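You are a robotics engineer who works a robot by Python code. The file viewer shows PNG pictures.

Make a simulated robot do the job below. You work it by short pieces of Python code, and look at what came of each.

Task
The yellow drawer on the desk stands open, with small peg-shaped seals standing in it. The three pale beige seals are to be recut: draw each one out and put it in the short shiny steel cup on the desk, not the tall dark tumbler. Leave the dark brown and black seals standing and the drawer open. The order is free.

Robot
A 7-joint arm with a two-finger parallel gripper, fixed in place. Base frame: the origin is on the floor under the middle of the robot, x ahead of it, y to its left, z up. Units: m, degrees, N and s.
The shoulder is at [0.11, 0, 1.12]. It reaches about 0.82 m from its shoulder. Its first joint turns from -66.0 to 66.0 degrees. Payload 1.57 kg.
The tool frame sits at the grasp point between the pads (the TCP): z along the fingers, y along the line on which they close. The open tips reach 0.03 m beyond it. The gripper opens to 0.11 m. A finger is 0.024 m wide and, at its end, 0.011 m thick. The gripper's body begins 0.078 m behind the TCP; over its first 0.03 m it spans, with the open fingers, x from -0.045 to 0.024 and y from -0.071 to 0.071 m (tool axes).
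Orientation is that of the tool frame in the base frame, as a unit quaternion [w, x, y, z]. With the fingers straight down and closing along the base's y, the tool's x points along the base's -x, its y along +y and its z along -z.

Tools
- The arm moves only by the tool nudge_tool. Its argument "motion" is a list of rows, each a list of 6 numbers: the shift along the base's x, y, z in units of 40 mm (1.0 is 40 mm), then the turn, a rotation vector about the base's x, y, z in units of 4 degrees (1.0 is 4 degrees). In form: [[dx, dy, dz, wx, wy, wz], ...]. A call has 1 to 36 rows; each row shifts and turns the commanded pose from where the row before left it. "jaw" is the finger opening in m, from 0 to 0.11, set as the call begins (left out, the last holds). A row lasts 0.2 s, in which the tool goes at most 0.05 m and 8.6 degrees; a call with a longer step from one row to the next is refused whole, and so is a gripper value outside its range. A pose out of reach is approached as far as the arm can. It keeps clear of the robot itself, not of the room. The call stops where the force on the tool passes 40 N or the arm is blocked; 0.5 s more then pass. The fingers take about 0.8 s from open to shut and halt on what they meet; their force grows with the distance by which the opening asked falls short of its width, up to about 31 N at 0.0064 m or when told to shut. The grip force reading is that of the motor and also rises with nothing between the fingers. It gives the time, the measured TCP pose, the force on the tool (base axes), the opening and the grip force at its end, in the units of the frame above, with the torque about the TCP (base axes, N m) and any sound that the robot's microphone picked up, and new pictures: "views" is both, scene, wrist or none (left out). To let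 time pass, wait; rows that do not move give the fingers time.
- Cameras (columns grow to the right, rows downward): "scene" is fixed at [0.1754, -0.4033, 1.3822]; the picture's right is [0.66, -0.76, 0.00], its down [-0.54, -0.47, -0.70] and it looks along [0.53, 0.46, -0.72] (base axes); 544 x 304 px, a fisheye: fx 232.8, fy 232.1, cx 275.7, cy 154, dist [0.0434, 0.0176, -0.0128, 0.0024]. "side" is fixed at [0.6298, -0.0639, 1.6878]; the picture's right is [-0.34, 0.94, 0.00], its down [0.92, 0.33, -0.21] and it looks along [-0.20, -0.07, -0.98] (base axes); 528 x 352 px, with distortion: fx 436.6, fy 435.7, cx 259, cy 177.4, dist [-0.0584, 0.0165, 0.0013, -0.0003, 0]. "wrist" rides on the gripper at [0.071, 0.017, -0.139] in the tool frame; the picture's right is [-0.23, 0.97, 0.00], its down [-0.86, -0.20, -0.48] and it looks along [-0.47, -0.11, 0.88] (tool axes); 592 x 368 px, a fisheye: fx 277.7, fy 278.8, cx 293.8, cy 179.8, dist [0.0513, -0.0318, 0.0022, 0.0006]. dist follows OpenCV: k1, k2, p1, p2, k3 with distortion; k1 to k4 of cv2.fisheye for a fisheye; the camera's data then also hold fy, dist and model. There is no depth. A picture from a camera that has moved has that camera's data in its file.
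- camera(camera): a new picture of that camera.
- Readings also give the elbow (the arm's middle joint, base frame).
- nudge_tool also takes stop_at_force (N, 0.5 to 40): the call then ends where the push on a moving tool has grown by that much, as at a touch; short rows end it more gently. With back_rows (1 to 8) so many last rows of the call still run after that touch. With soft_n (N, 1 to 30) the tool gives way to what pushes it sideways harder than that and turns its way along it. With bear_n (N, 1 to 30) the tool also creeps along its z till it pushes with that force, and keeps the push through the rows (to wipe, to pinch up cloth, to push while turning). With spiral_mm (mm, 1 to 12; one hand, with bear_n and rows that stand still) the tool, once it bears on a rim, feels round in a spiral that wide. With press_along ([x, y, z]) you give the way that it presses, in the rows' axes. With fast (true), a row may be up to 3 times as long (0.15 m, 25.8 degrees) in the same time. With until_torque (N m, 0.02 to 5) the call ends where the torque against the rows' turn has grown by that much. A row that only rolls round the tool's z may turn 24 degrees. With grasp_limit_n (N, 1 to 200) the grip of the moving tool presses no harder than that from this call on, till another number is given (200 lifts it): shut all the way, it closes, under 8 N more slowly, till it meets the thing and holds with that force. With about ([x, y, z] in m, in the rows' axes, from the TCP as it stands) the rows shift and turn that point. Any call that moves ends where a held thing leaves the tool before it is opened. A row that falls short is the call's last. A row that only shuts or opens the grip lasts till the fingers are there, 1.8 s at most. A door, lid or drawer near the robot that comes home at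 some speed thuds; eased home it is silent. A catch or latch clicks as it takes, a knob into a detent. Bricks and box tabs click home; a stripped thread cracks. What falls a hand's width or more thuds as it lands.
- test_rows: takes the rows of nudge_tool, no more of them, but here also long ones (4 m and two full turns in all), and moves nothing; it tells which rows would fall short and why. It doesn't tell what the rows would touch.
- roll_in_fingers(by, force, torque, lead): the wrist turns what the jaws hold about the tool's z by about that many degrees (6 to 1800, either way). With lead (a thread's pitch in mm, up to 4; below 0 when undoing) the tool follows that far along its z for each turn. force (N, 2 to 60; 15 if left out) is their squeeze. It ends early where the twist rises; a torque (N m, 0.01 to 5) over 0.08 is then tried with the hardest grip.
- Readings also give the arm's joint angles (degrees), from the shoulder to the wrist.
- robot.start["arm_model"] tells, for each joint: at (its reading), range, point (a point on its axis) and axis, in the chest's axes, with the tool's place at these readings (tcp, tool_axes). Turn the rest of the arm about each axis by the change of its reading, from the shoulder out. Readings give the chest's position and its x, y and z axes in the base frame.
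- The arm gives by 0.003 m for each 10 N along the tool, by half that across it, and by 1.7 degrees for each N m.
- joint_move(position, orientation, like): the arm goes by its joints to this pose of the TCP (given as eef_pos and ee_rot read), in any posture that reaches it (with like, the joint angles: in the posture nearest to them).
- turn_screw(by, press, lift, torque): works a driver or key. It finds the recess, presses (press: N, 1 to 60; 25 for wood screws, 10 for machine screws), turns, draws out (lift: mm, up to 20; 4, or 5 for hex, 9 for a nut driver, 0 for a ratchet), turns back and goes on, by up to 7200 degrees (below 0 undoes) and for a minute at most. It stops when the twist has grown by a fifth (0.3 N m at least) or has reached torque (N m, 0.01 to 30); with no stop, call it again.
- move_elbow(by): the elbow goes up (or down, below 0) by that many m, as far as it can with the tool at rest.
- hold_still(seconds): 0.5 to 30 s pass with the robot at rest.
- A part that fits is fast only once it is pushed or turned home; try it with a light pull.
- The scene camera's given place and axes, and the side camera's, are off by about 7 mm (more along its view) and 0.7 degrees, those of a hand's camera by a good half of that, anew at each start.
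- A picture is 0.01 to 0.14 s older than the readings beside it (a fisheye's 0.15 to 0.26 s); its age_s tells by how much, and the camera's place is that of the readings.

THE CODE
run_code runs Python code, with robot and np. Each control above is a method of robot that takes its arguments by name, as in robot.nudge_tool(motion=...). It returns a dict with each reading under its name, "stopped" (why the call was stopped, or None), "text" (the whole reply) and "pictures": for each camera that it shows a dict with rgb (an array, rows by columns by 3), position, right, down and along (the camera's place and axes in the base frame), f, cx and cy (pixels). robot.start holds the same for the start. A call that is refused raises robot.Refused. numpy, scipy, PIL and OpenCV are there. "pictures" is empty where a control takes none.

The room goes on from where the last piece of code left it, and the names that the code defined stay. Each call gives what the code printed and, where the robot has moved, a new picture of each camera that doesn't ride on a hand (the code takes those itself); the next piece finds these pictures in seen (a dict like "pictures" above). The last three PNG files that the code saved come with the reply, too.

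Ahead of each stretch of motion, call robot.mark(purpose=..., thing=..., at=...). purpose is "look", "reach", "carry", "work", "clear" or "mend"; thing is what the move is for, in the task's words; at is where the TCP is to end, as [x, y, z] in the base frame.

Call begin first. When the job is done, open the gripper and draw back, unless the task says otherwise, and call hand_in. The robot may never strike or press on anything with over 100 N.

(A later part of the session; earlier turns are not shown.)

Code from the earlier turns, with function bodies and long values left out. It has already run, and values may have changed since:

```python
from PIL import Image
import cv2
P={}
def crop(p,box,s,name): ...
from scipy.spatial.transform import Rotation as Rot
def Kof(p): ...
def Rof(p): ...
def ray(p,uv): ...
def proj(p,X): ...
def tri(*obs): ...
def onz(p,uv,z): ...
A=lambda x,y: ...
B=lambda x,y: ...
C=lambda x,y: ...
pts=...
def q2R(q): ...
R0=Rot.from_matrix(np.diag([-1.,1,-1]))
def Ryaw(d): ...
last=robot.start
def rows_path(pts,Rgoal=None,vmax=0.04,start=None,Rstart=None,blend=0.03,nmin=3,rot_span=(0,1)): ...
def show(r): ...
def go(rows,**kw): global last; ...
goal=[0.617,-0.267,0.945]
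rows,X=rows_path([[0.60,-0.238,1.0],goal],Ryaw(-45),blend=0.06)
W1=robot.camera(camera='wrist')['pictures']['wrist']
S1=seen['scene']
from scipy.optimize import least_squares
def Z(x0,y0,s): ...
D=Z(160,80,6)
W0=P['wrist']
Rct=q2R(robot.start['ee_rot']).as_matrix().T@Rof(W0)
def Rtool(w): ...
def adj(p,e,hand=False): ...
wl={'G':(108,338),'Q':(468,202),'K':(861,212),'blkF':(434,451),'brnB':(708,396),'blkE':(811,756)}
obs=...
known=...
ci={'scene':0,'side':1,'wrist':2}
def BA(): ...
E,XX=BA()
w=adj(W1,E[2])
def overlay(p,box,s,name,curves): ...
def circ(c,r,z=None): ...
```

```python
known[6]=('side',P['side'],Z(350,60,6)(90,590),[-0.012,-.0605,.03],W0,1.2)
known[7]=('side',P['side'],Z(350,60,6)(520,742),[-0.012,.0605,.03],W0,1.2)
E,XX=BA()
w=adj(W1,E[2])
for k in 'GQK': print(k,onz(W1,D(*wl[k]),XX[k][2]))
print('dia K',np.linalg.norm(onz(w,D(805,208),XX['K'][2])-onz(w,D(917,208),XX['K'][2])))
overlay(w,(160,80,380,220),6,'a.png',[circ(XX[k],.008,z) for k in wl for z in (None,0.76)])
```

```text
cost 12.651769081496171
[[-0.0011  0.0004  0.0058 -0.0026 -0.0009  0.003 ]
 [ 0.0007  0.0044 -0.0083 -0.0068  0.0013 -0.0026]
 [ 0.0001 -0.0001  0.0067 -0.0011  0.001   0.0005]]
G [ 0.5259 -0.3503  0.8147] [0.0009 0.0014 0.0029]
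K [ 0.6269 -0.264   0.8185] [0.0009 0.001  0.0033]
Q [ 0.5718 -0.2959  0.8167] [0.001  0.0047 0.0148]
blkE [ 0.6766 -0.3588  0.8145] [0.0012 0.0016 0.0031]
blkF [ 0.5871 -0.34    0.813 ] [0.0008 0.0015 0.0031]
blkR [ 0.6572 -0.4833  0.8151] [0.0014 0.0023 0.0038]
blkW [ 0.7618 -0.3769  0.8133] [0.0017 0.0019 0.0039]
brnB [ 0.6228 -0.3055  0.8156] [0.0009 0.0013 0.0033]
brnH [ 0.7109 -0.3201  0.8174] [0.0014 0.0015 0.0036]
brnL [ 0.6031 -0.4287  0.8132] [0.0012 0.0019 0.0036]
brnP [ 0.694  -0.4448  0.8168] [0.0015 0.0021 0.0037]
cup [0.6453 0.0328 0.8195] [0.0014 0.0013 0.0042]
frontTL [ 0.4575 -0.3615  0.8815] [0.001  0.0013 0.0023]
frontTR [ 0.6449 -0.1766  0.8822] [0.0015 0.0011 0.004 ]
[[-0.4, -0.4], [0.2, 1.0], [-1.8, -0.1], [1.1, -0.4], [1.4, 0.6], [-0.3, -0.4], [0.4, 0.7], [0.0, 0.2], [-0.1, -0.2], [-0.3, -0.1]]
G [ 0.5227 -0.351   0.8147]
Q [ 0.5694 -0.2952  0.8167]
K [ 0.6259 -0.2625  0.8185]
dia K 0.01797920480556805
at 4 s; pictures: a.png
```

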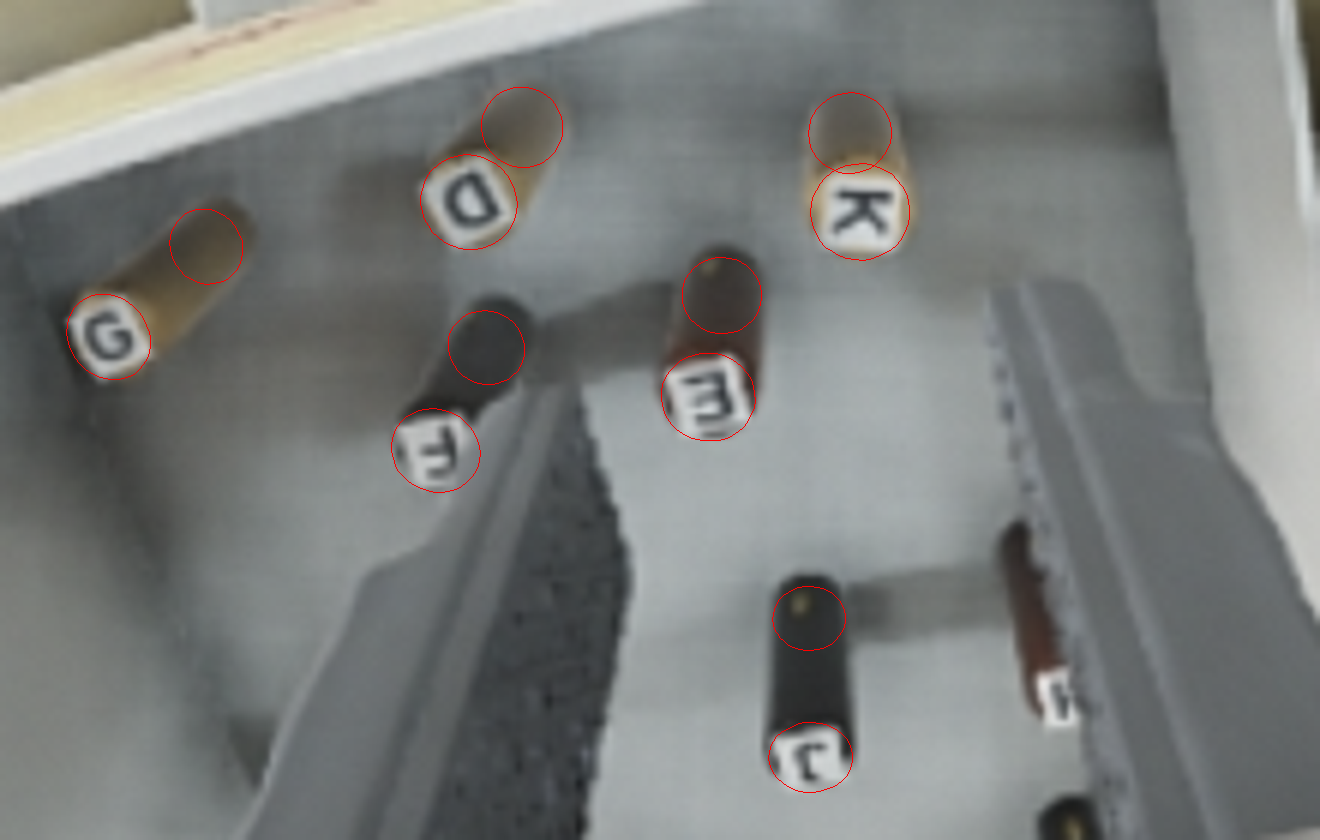

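```python
def wpic():
    r=robot.camera(camera='wrist'); w=r['pictures']['wrist']; w['tcp']=np.array(r.get('eef_pos',last['eef_pos'])); return w
goal=[0.6262,-0.2635,0.865]
rows,X=rows_path([[0.6262,-0.2635,0.90],goal],Ryaw(-53),vmax=0.025)
robot.mark(purpose='reach',thing='first pale beige seal',at=[0.6262,-0.2635,0.825])
r=go(rows)
W2=wpic()
w=adj(W2,E[2])
overlay(w,(100,60,400,260),4,'a.png',[circ(XX[k],.008) for k in wl])
crop(W2,(100,60,400,260),4,'b.png')
```

```text
{'stopped': None, 't': 5.1, 'eef_pos': [0.6255, -0.2636, 0.8644], 'ee_rot': [-0.003, 0.443, 0.897, -0.004], 'ft_force': [0.1, 0.7, 0.2], 'ft_torque': [-0.03, 0.0, 0.01], 'gripper_width': 0.0424, 'gripper_force': 0.1, 'joint angles': [22.1, 81.7, -1.3, 24.1, 0.9, 74.6, 30.1]}
at 5 s; pictures: scene, side, a.png, b.png
```

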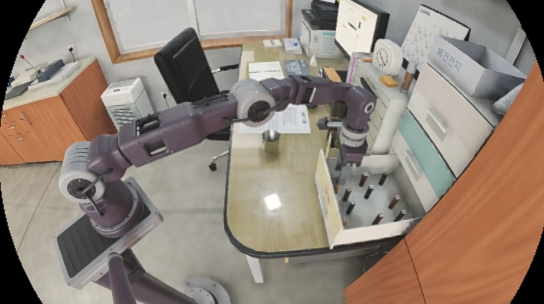

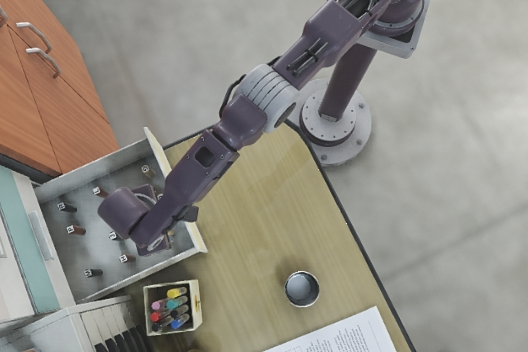

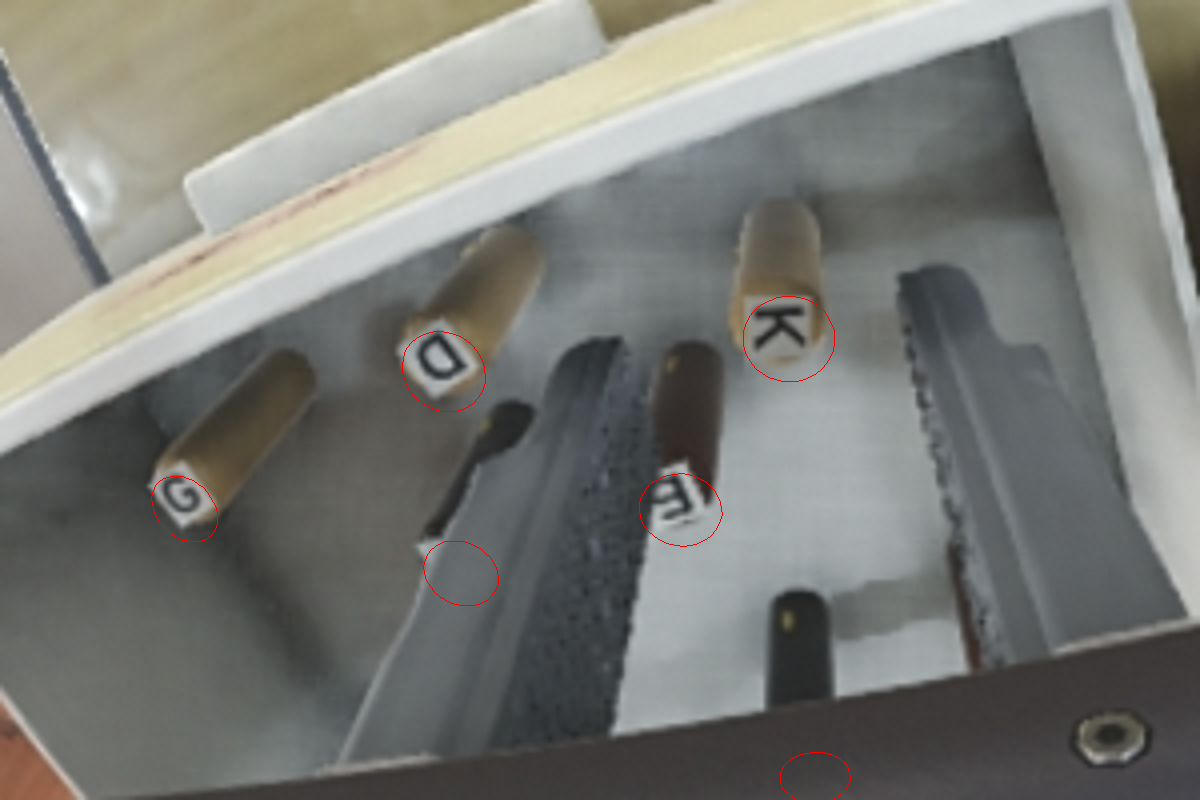

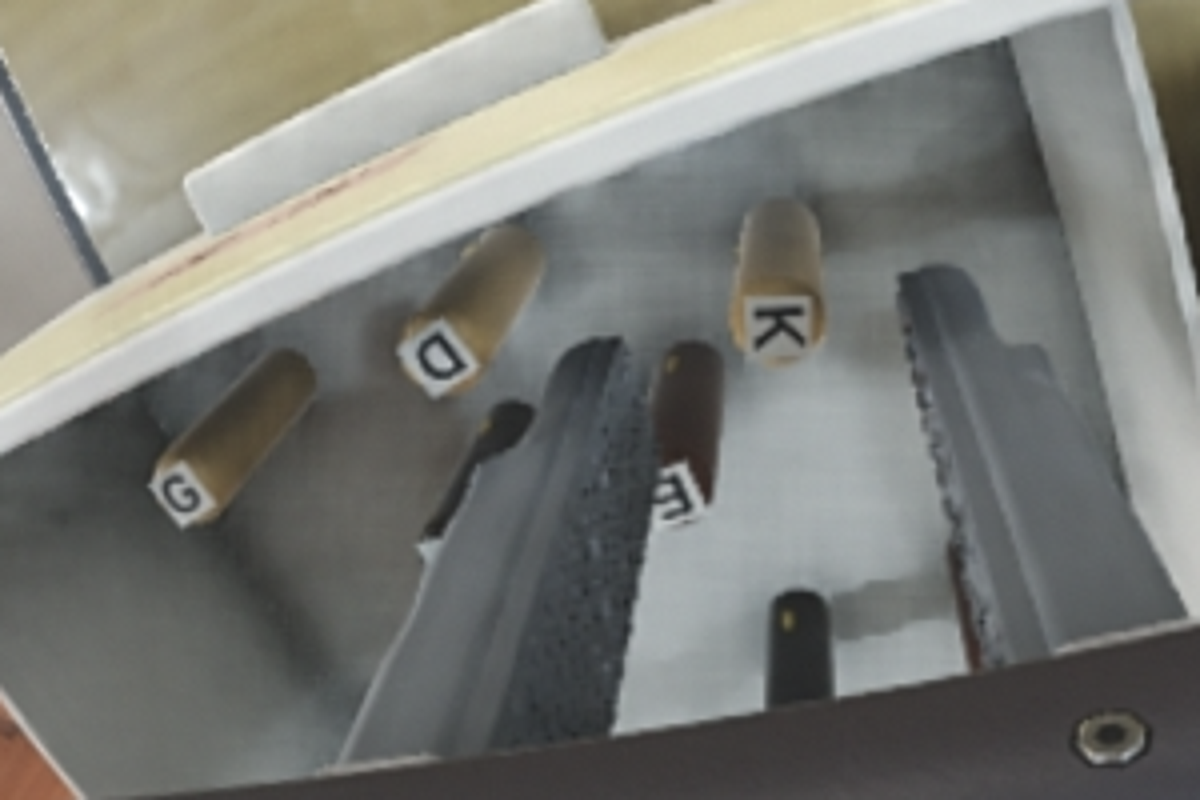

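```python
F=Z(100,60,4)
w2={'K':(779,327),'Q':(438,358),'G':(183,494),'brnB':(673,496)}
for k,a in w2.items():
    for cam in (W2,adj(W2,E[2])):
        X=onz(cam,F(*a),XX[k][2]); print(k,X,Rtool(W2).T@(X-W2['tcp']))
    obs.append((k,'wrist',W2,F(*a),1.5))
E,XX=BA()
for i in range(3):
    r=robot.camera(camera='wrist'); print(r.get('eef_pos'),r.get('ee_rot'),r['pictures']['wrist']['position'])
```

```text
K [ 0.6237 -0.2618  0.8185] [0.0023 0.     0.0459]
K [ 0.6244 -0.2627  0.8185] [0.0012 0.     0.0459]
Q [ 0.5676 -0.2938  0.8167] [ 0.0108 -0.064   0.0482]
Q [ 0.5701 -0.2937  0.8167] [ 0.0094 -0.062   0.0482]
G [ 0.5213 -0.3485  0.8147] [-0.0047 -0.134   0.0507]
G [ 0.5252 -0.3467  0.8147] [-0.0056 -0.1297  0.0507]
brnB [ 0.6195 -0.3035  0.8156] [-0.0284 -0.0285  0.0489]
brnB [ 0.6204 -0.3031  0.8156] [-0.0286 -0.0276  0.0489]
cost 21.485107649203133
[[-0.001   0.0003  0.0056 -0.0036 -0.0017  0.0041]
 [ 0.0007  0.0047 -0.0083 -0.0062  0.0018 -0.003 ]
 [ 0.0006  0.0007  0.0066  0.0037 -0.0004 -0.0005]]
G [ 0.5253 -0.3503  0.8132] [0.0008 0.0013 0.0025]
K [ 0.6265 -0.2638  0.8169] [0.0008 0.001  0.003 ]
Q [ 0.571  -0.2967  0.8124] [0.0008 0.0021 0.0058]
blkE [ 0.6765 -0.3587  0.8134] [0.0011 0.0015 0.0029]
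blkF [ 0.5868 -0.34    0.812 ] [0.0008 0.0014 0.0029]
blkR [ 0.657  -0.4835  0.8138] [0.0014 0.0021 0.0036]
blkW [ 0.7617 -0.3769  0.8118] [0.0016 0.0018 0.0037]
brnB [ 0.6225 -0.3054  0.8136] [0.0008 0.0012 0.0029]
brnH [ 0.7107 -0.32    0.8161] [0.0013 0.0015 0.0035]
brnL [ 0.6028 -0.4287  0.8119] [0.0012 0.0018 0.0034]
brnP [ 0.6938 -0.4449  0.8154] [0.0014 0.002  0.0036]
cup [0.645  0.0333 0.8186] [0.0013 0.0013 0.0041]
frontTL [ 0.4571 -0.3615  0.8812] [0.001  0.0013 0.0022]
frontTR [ 0.6452 -0.1761  0.8813] [0.0015 0.0011 0.0039]
[[-0.5, -0.4], [0.1, 1.0], [-1.9, -0.0], [1.0, -0.4], [1.3, 0.6], [-0.6, -0.3], [0.2, 0.8], [-0.2, 0.3], [0.0, -0.3], [-0.1, -0.3]]
None None [ 0.5959 -0.1968  1.0056]
None None [ 0.5959 -0.1968  1.0056]
None None [ 0.5959 -0.1968  1.0056]
at 5 s; pictures: none, as the robot has not moved
```

```python
goal=[0.6256,-0.2633,0.824]
rows,X=rows_path([goal],vmax=0.015)
r=go(rows)
r=go([[0]*6],jaw=0.0,grasp_limit_n=15)
W3=wpic(); crop(W3,(100,60,400,260),4,'a.png')
```

```text
{'stopped': None, 't': 6.4, 'eef_pos': [0.6264, -0.2617, 0.8244], 'ee_rot': [-0.003, 0.443, 0.897, -0.004], 'ft_force': [-1.0, -0.1, 0.0], 'ft_torque': [0.02, -0.01, -0.02], 'gripper_width': 0.0424, 'gripper_force': 0.0, 'joint angles': [22.2, 87.5, 0.0, 19.7, -0.3, 73.0, 30.4]}
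{'stopped': None, 't': 8.1, 'eef_pos': [0.6264, -0.2618, 0.8243], 'ee_rot': [-0.002, 0.447, 0.895, -0.003], 'ft_force': [0.4, 1.4, -0.1], 'ft_torque': [0.0, 0.0, 0.01], 'gripper_width': 0.0169, 'gripper_force': 12.8, 'joint angles': [22.3, 87.6, -0.1, 19.7, -0.3, 73.0, 31.0]}
at 8 s; pictures: scene, side, a.png
```

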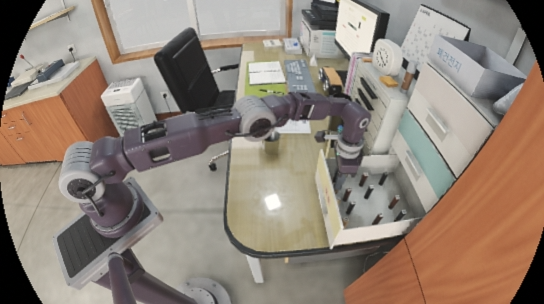

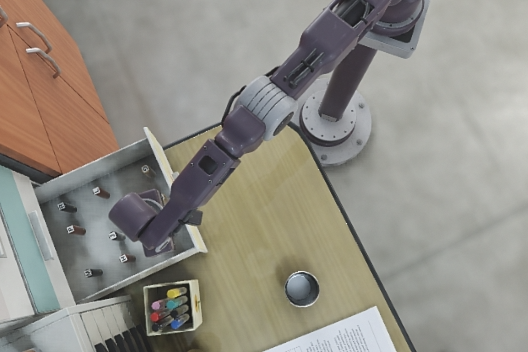

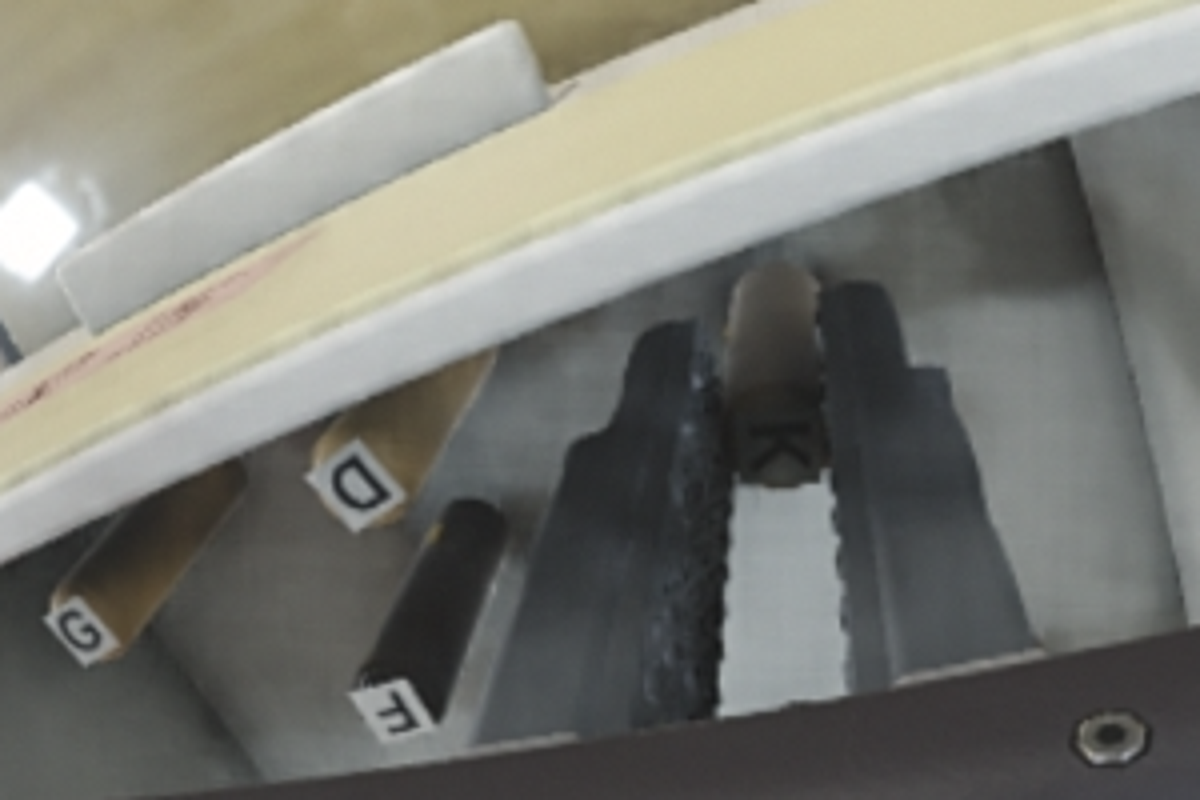

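```python
for k,a in {'Q':(356,485),'G':(80,631),'blkF':(394,711)}.items(): obs.append((k,'wrist',W3,F(*a),1.5))
goal=[0.645,0.033,0.92]
p=last['eef_pos']
rows,X=rows_path([[p[0],p[1],1.0],[0.645,0.033,1.0],goal],Ryaw(-48),vmax=0.038,blend=[0.045,0.07])
print(len(rows),robot.test_rows(motion=rows)['text'])
robot.mark(purpose='carry',thing='first pale beige seal to the steel cup',at=[0.645,0.033,0.82])
r=go(rows)
W4=wpic(); crop(W4,(150,20,450,220),4,'a.png')
overlay(adj(W4,E[2]),(150,20,450,220),4,'b.png',[circ(XX['cup'],.034),circ(XX['cup'],.026,0.745)])
S=robot.camera(camera='scene')['pictures']['scene']; crop(S,(240,70,310,165),10,'c.png')
```

```text
17 every row is in reach
{'stopped': 'stopped in row 13: the held thing left the tool; the commanded pose is now the measured one', 't': 11.4, 'eef_pos': [0.6391, -0.0251, 0.9977], 'ee_rot': [0.001, 0.413, 0.911, 0.0], 'ft_force': [-0.1, 1.0, -0.9], 'ft_torque': [-0.01, 0.01, 0.0], 'gripper_width': 0.0001, 'gripper_force': 24.5, 'joint angles': [-4.7, 55.1, -5.8, 54.5, 5.1, 70.5, 48.4]}
heard: thud
at 11 s; pictures: scene, side, a.png, b.png, c.png
```

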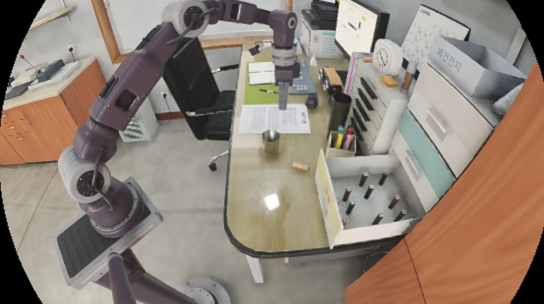

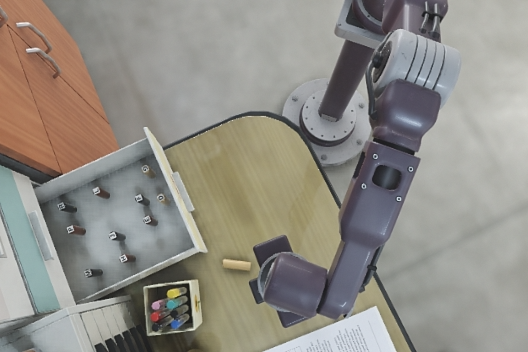

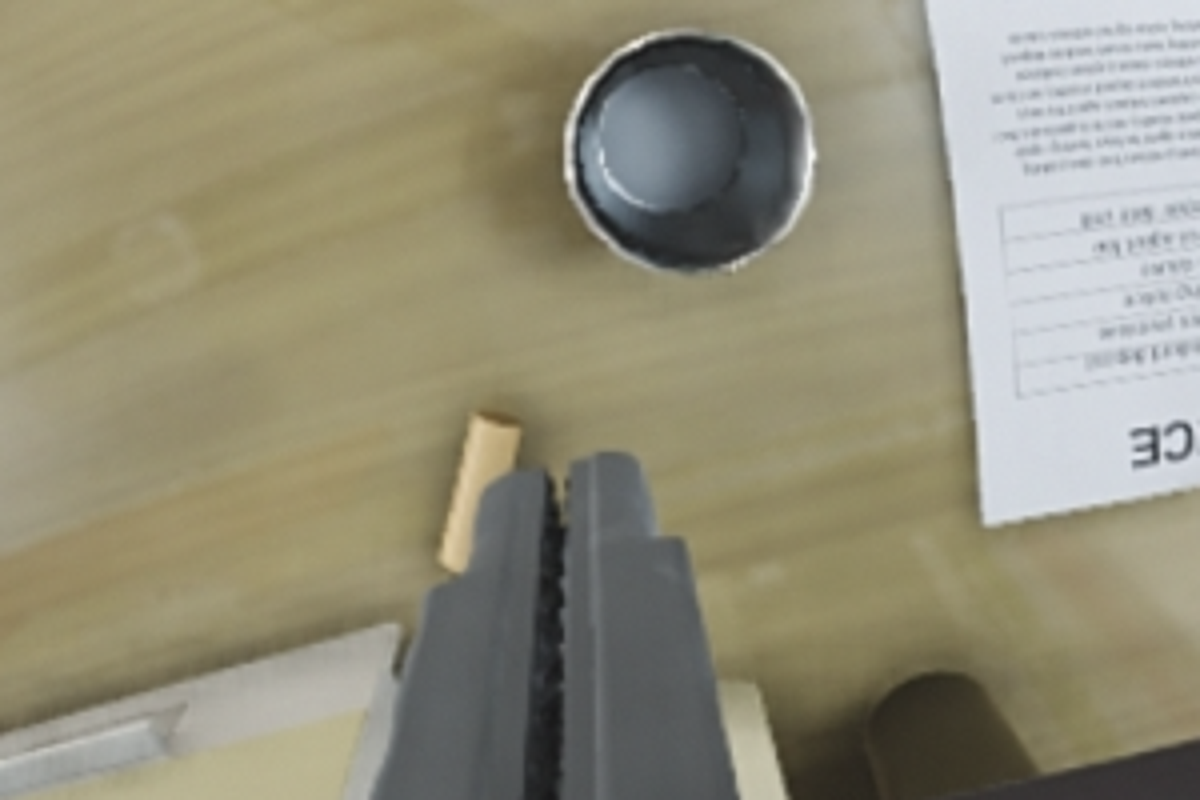

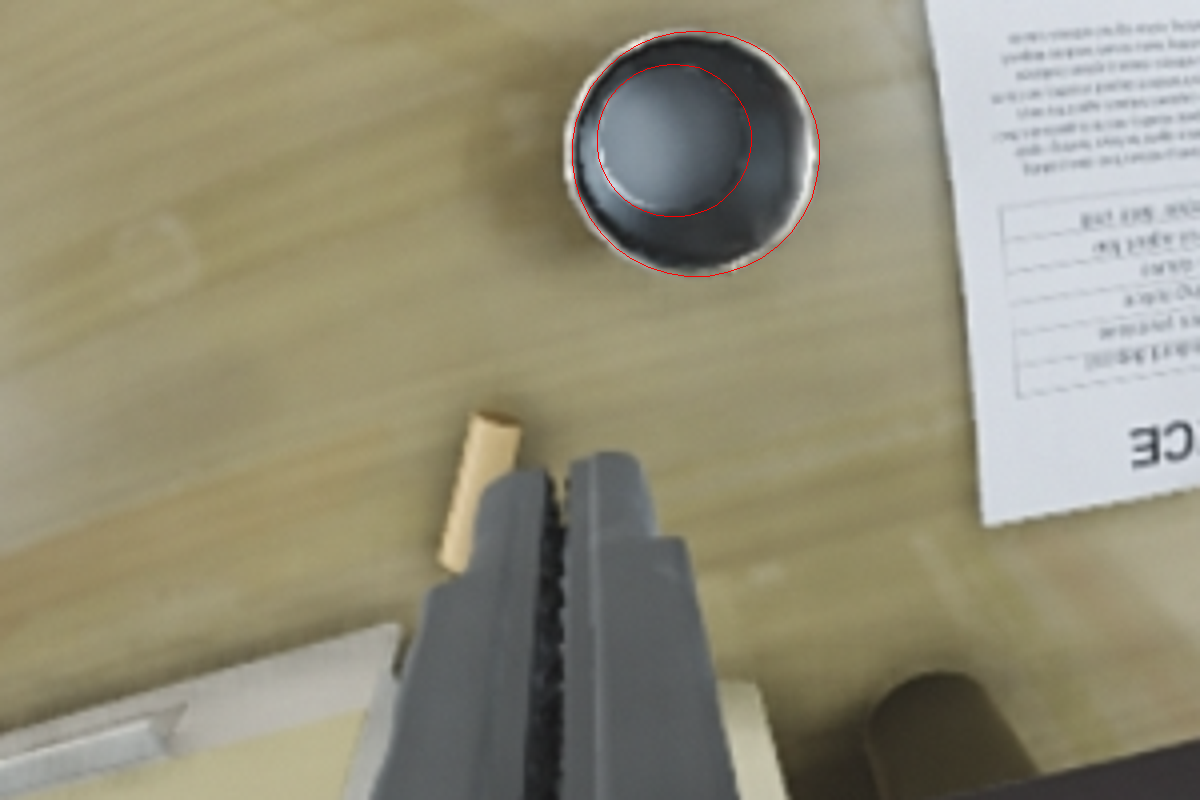

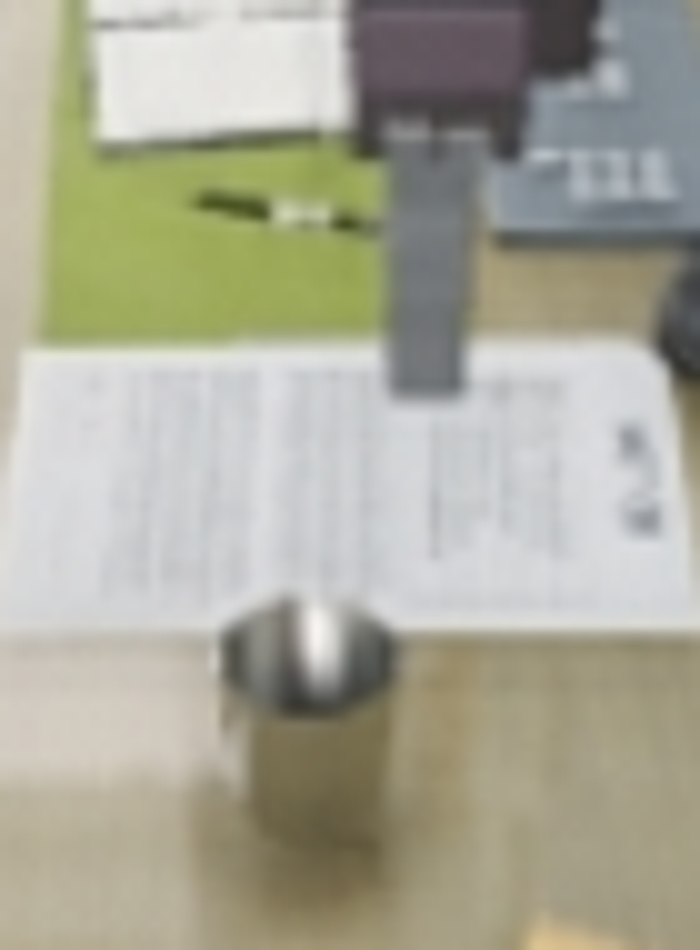

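```python
S5=robot.camera(camera='scene')['pictures']['scene']; T5=robot.camera(camera='side')['pictures']['side']; W5=wpic()
crop(T5,(200,240,270,290),14,'a.png')
crop(S5,(280,140,420,250),8,'b.png')
crop(W5,(240,105,310,180),12,'c.png')
```

```text
at 11 s; pictures: a.png, b.png, c.png
```

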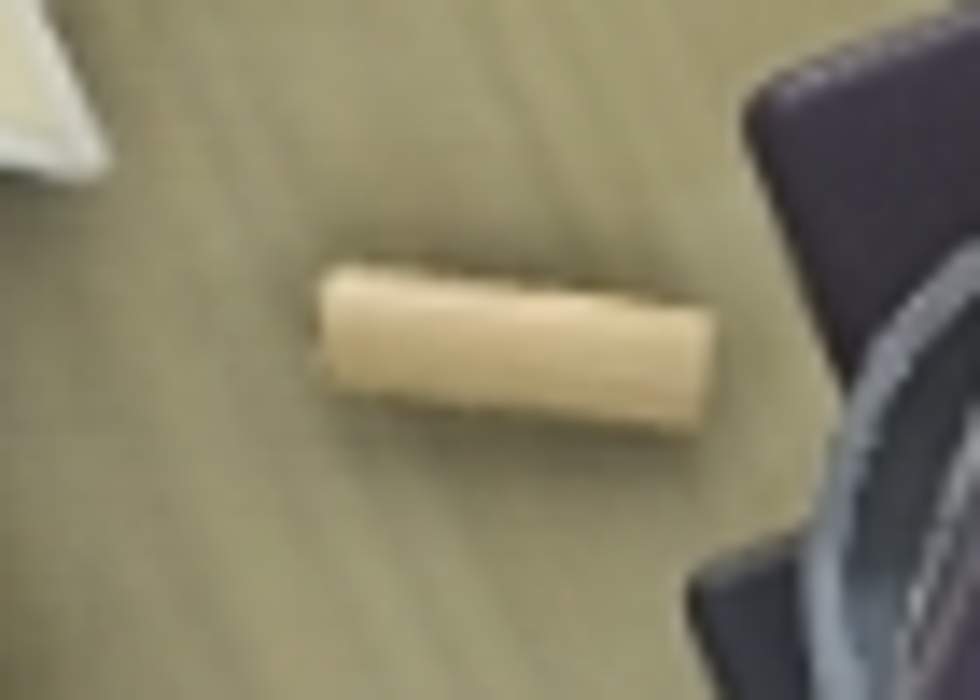

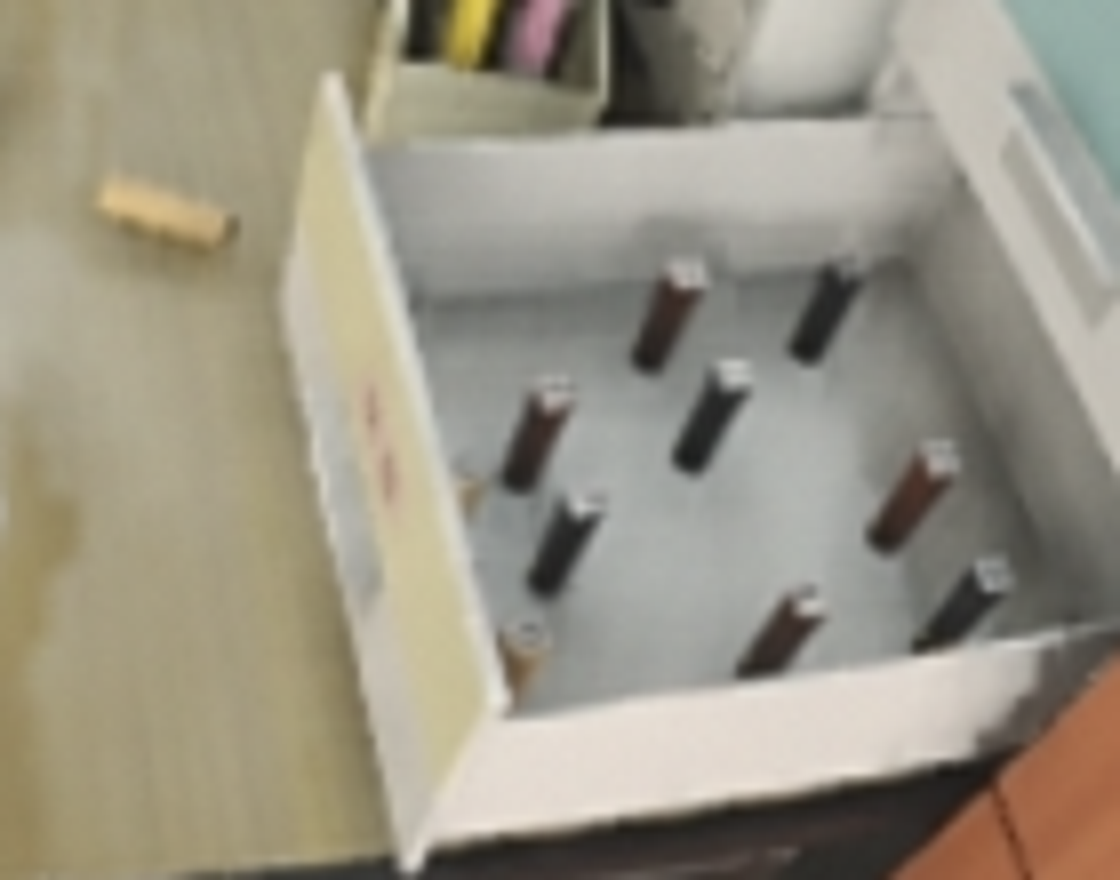

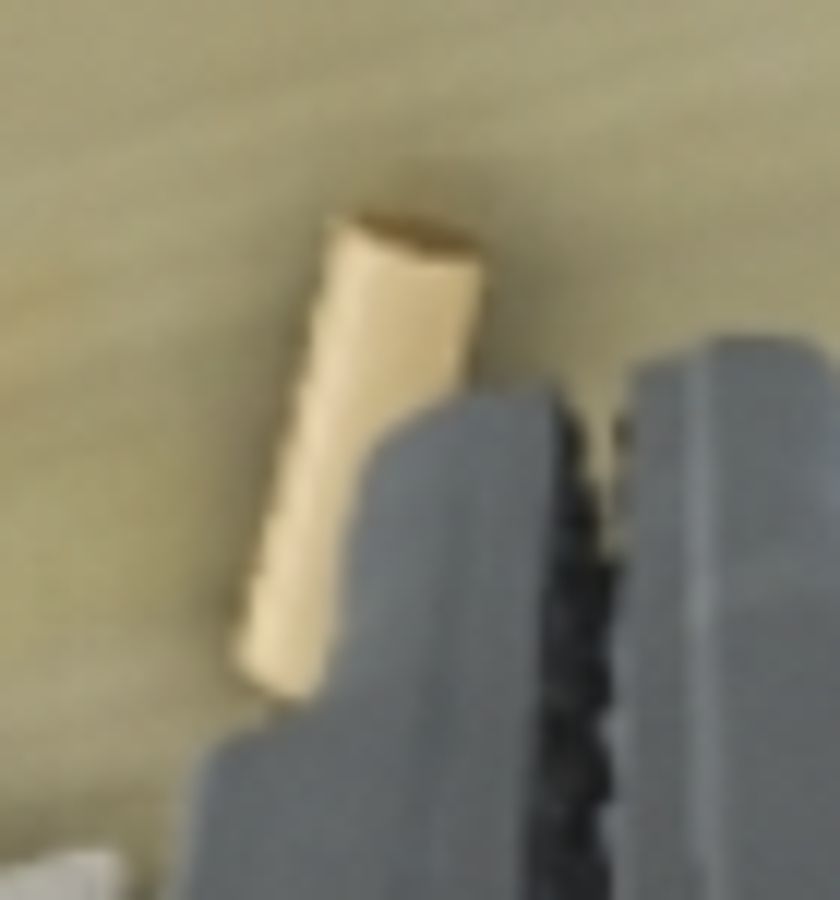

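```python
Za,Zb,Zc=Z(200,240,14),Z(280,140,8),Z(240,105,12)
obs+=[('e1','side',T5,Za(708,370),.5),('e1','scene',S5,Zb(103,195),.6),('e1','wrist',W5,Zc(412,236),.8),
('e2','side',T5,Za(320,323),.5),('e2','scene',S5,Zb(229,231),.6),('e2','wrist',W5,Zc(298,680),1.5),('cup','wrist',W4,Z(150,20,4)(689,150),.8)]
E,XX=BA()
d=XX['e1']-XX['e2']; print(np.linalg.norm(d),np.degrees(np.arctan2(d[1],d[0])),(XX['e1']+XX['e2'])/2)
w=adj(W3,E[2])
for z in (0.810,0.815): print(Rtool(W3).T@(onz(w,F(781,443),z)-W3['tcp']))
```

```text
cost 25.88997839838589
[[-0.0003  0.0004  0.0058 -0.0025 -0.0034  0.002 ]
 [ 0.0019  0.0057 -0.0065 -0.0045  0.0002 -0.0053]
 [ 0.0004  0.0006  0.0063  0.0032  0.001  -0.0002]]
G [ 0.5257 -0.3497  0.8146] [0.0008 0.0011 0.0021]
K [ 0.6263 -0.2632  0.8187] [0.0008 0.0009 0.0027]
Q [ 0.5714 -0.2951  0.8171] [0.0007 0.0013 0.0031]
blkE [ 0.6762 -0.3576  0.8152] [0.001  0.0013 0.0027]
blkF [ 0.5869 -0.3391  0.8139] [0.0007 0.0012 0.0022]
blkR [ 0.6571 -0.4821  0.8153] [0.0013 0.0019 0.0033]
blkW [ 0.7612 -0.3754  0.8136] [0.0014 0.0016 0.0034]
brnB [ 0.6224 -0.3047  0.8152] [0.0008 0.0011 0.0026]
brnH [ 0.7102 -0.3189  0.8178] [0.0012 0.0013 0.0032]
brnL [ 0.6029 -0.4277  0.8134] [0.0011 0.0016 0.0031]
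brnP [ 0.6937 -0.4435  0.817 ] [0.0013 0.0017 0.0033]
cup [0.6433 0.0332 0.8198] [0.0009 0.0009 0.0035]
e1 [ 0.6371 -0.0786  0.7538] [0.0011 0.0011 0.0033]
e2 [ 0.6508 -0.1354  0.7579] [0.0012 0.0012 0.0035]
frontTL [ 0.4575 -0.3611  0.8817] [0.0009 0.0012 0.002 ]
frontTR [ 0.6449 -0.176   0.8825] [0.0014 0.0011 0.0038]
[[-0.6, -0.3], [0.0, 1.0], [-2.0, 0.0], [1.0, -0.4], [1.2, 0.6], [-0.7, -0.3], [0.5, 1.0], [0.2, 0.7], [0.2, -0.2], [0.0, 0.0]]
0.058575774988966454 103.57348522558533 [ 0.6439 -0.107   0.7558]
[-0.0052 -0.0013  0.0143]
[-0.0027 -0.0007  0.0093]
at 11 s; pictures: none, as the robot has not moved
```

```python
a=XX['e1']-XX['e2']; a[2]=0; a/=np.linalg.norm(a)
mid=(XX['e1']+XX['e2'])/2
yaw=np.degrees(np.arctan2(a[1],a[0]))-180
Rg=Ryaw(yaw)*Rot.from_euler('y',-22,degrees=True)
desk=0.746
T=mid+a*0.011; T[2]=desk+0.0055
g=T-0.03*Rg.as_matrix()[:,2]; print(g,'cam',g+Rg.apply([.071,.017,-.139]),'body edge',g+Rg.apply([.024,0,-.078]),g+Rg.apply([-.045,0,-.078]))
pre=g+[0,0,0.035]
rows,X=rows_path([pre+[0,0,0.06],pre],Rg,vmax=0.033,blend=0.05)
Rr=Ryaw(yaw)*Rot.from_euler('y',45,degrees=True)
rel=np.array([0.6433,0.0332,0.82])-0.026*Rr.as_matrix()[:,2]
rows2,_=rows_path([g,g+[0,0,.14],rel+[0,0,.07],rel],Rr,start=pre,Rstart=Rg,blend=0.001,rot_span=(.2,.8))
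print(len(rows),len(rows2),robot.test_rows(motion=rows+rows2)['text'])
robot.mark(purpose='mend',thing='fallen pale beige seal',at=g.tolist())
r=go(rows,jaw=0.044,grasp_limit_n=200)
W6=wpic(); crop(W6,(200,60,400,230),6,'a.png')
S6=robot.camera(camera='scene')['pictures']['scene']; crop(S6,(250,90,340,185),10,'b.png')
```

```text
[ 0.6387 -0.0854  0.7793] cam [0.6276 0.0332 0.8816] body edge [ 0.6266 -0.0354  0.8426] [ 0.6417 -0.0976  0.8685]
9 18 would fall short: row 23, 25 (row 23: the arm is stretched; short by 0.008 m and 2.0 degrees; no clear posture reaches the last pose from here; it does with the tool turned by [-9.0, -10.0, -7.0] degrees about the base axes)
{'stopped': None, 't': 13.7, 'eef_pos': [0.6386, -0.084, 0.8158], 'ee_rot': [0.15, 0.607, 0.771, -0.119], 'ft_force': [0.4, 0.5, -0.5], 'ft_torque': [0.01, 0.03, -0.04], 'gripper_width': 0.044, 'gripper_force': 0.1, 'joint angles': [-17.6, 76.7, -27.2, 66.7, 7.3, 37.3, 81.7]}
at 14 s; pictures: scene, side, a.png, b.png
```

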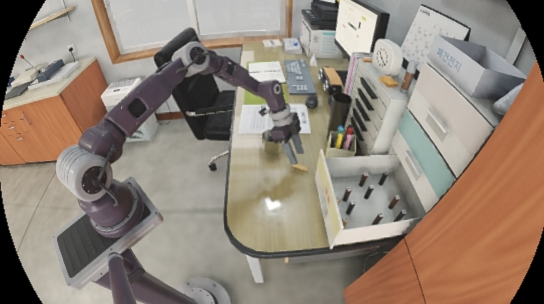

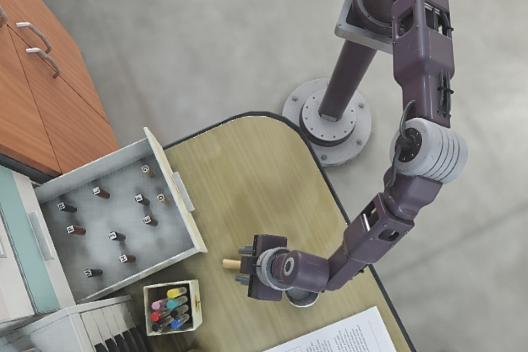

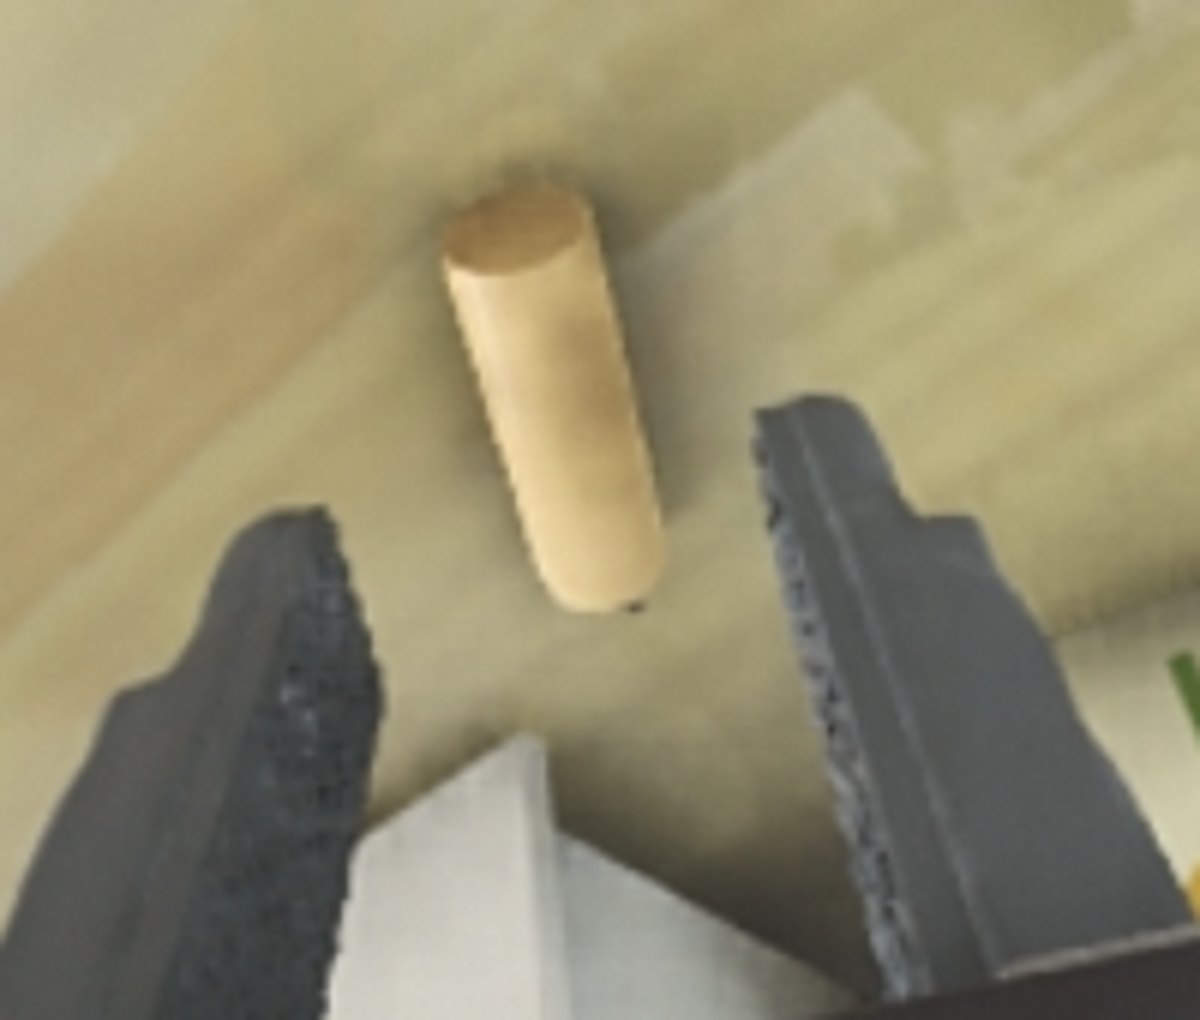

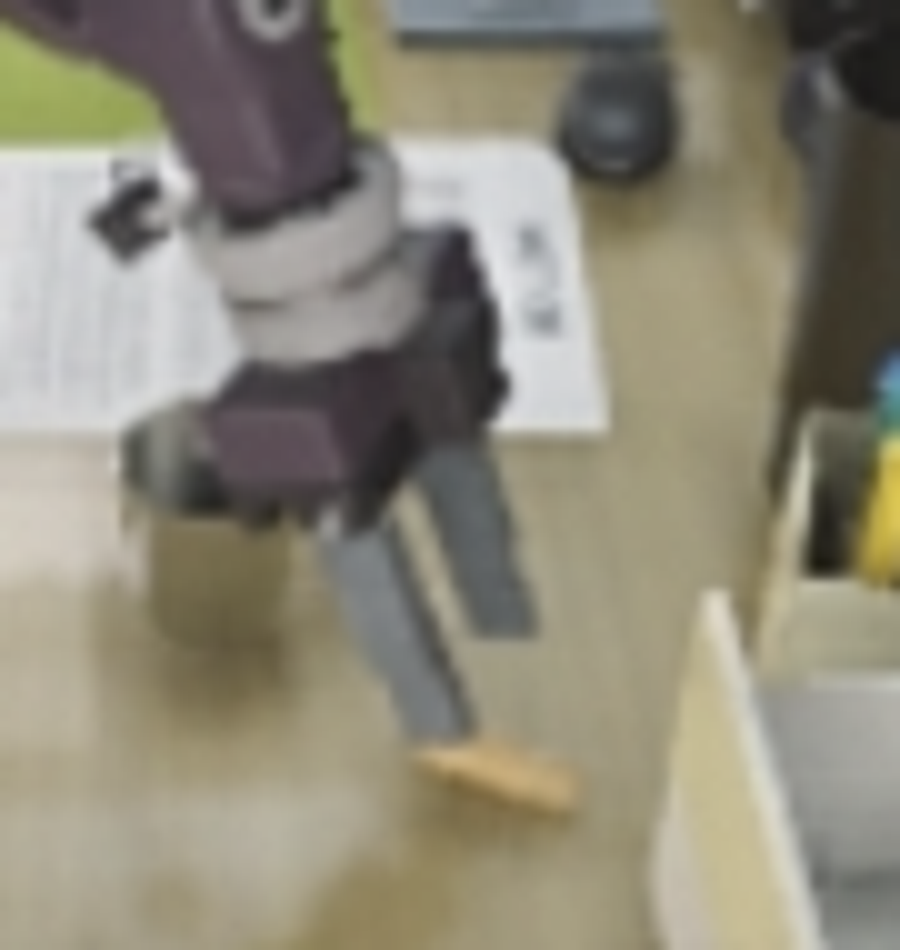

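```python
Zw=Z(200,60,6)
obs+=[('e1','wrist',W6,Zw(517,231),1.2),('e2','wrist',W6,Zw(600,560),1.5)]
E,XX=BA()
w=adj(W6,E[2])
for z in (0.752,0.756,0.76):
    e1,e2=onz(w,Zw(517,231),z),onz(w,Zw(600,560),z)
    print(z,e1,e2,np.linalg.norm(e1-e2),np.linalg.norm(onz(w,Zw(443,250),z)-onz(w,Zw(591,212),z)))
for yw in (-100,-115,-130):
  for tl in (45,50):
    Rr=Ryaw(yw)*Rot.from_euler('y',tl,degrees=True)
    rel=np.array([0.6433,0.0332,0.82])-0.026*Rr.as_matrix()[:,2]
    rows2,_=rows_path([g+[0,0,.14],rel+[0,0,.07],rel],Rr,blend=0.03,rot_span=(.1,.8))
    print(yw,tl,len(rows2),robot.test_rows(motion=rows2)['text'])
```

```text
cost 31.62117467676368
[[-0.0003 -0.0007  0.0062 -0.006  -0.003   0.0019]
 [ 0.0018  0.0051 -0.0067 -0.0059  0.0002 -0.005 ]
 [ 0.0001  0.0008  0.0073  0.0046  0.0028  0.0002]]
G [ 0.5259 -0.3501  0.813 ] [0.0008 0.0011 0.002 ]
K [ 0.6269 -0.2637  0.8165] [0.0007 0.0009 0.0026]
Q [ 0.5718 -0.295   0.8168] [0.0007 0.0013 0.0031]
blkE [ 0.6769 -0.3583  0.813 ] [0.001  0.0013 0.0025]
blkF [ 0.5872 -0.3396  0.8123] [0.0007 0.0012 0.0021]
blkR [ 0.6577 -0.4831  0.8133] [0.0012 0.0019 0.0033]
blkW [ 0.7621 -0.3764  0.8112] [0.0013 0.0015 0.0033]
brnB [ 0.6229 -0.3053  0.8132] [0.0007 0.0011 0.0025]
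brnH [ 0.711  -0.3196  0.8154] [0.0011 0.0013 0.003 ]
brnL [ 0.6034 -0.4285  0.8114] [0.0011 0.0016 0.003 ]
brnP [ 0.6944 -0.4445  0.815 ] [0.0013 0.0017 0.0032]
cup [0.644  0.0334 0.8169] [0.0009 0.0009 0.0033]
e1 [ 0.6384 -0.0788  0.75  ] [0.0008 0.0011 0.002 ]
e2 [ 0.6519 -0.1356  0.7488] [0.0009 0.0012 0.002 ]
frontTL [ 0.4577 -0.3616  0.8802] [0.0009 0.0011 0.0019]
frontTR [ 0.6456 -0.176   0.8804] [0.0014 0.0011 0.0037]
[[-0.7, -0.4], [-0.1, 1.1], [-2.0, -0.1], [0.7, -0.4], [1.0, 0.7], [-0.5, -0.4], [0.5, 0.8], [0.2, 0.5], [0.1, -0.6], [-0.0, -0.3]]
0.752 [ 0.639  -0.0773  0.752 ] [ 0.6507 -0.1301  0.752 ] 0.054055463786159025 0.0173896413239297
0.756 [ 0.6387 -0.0747  0.756 ] [ 0.6501 -0.1262  0.756 ] 0.05271265397698237 0.01695765944250111
0.76 [ 0.6384 -0.0721  0.76  ] [ 0.6495 -0.1223  0.76  ] 0.05136984416780568 0.01652567756107262
-100 45 17 every row is in reach
-100 50 18 every row is in reach
-115 45 18 every row is in reach
-115 50 19 every row is in reach
-130 45 19 every row is in reach
-130 50 20 every row is in reach
at 14 s; pictures: scene, side
```

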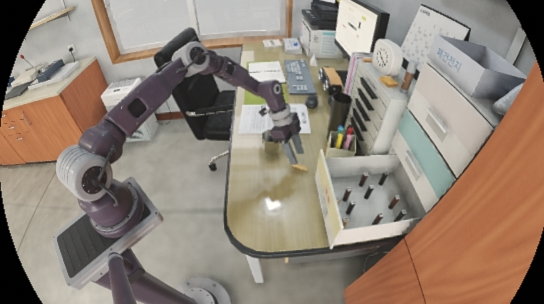

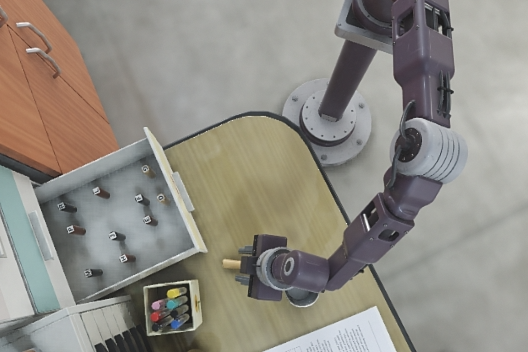

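```python
g=np.array([0.6398,-0.0852,0.7730])
rows,X=rows_path([g],vmax=0.005)
robot.mark(purpose='mend',thing='fallen pale beige seal',at=g.tolist())
r=go(rows,stop_at_force=3)
W7=wpic(); crop(W7,(200,60,400,230),6,'a.png')
S7=robot.camera(camera='scene')['pictures']['scene']; crop(S7,(250,90,340,185),10,'b.png')
```

```text
{'stopped': "stopped in row 12: the force on the tool changed by as much as was asked; the commanded pose now lies on the row's line, as far along as the tool got", 't': 17.0, 'eef_pos': [0.6398, -0.084, 0.7724], 'ee_rot': [0.15, 0.606, 0.772, -0.118], 'ft_force': [-0.1, 0.6, -0.3], 'ft_torque': [0.04, -0.01, -0.01], 'gripper_width': 0.044, 'gripper_force': 0.0, 'joint angles': [-16.7, 82.7, -26.5, 62.7, 7.4, 35.4, 83.4]}
at 17 s; pictures: scene, side, a.png, b.png
```

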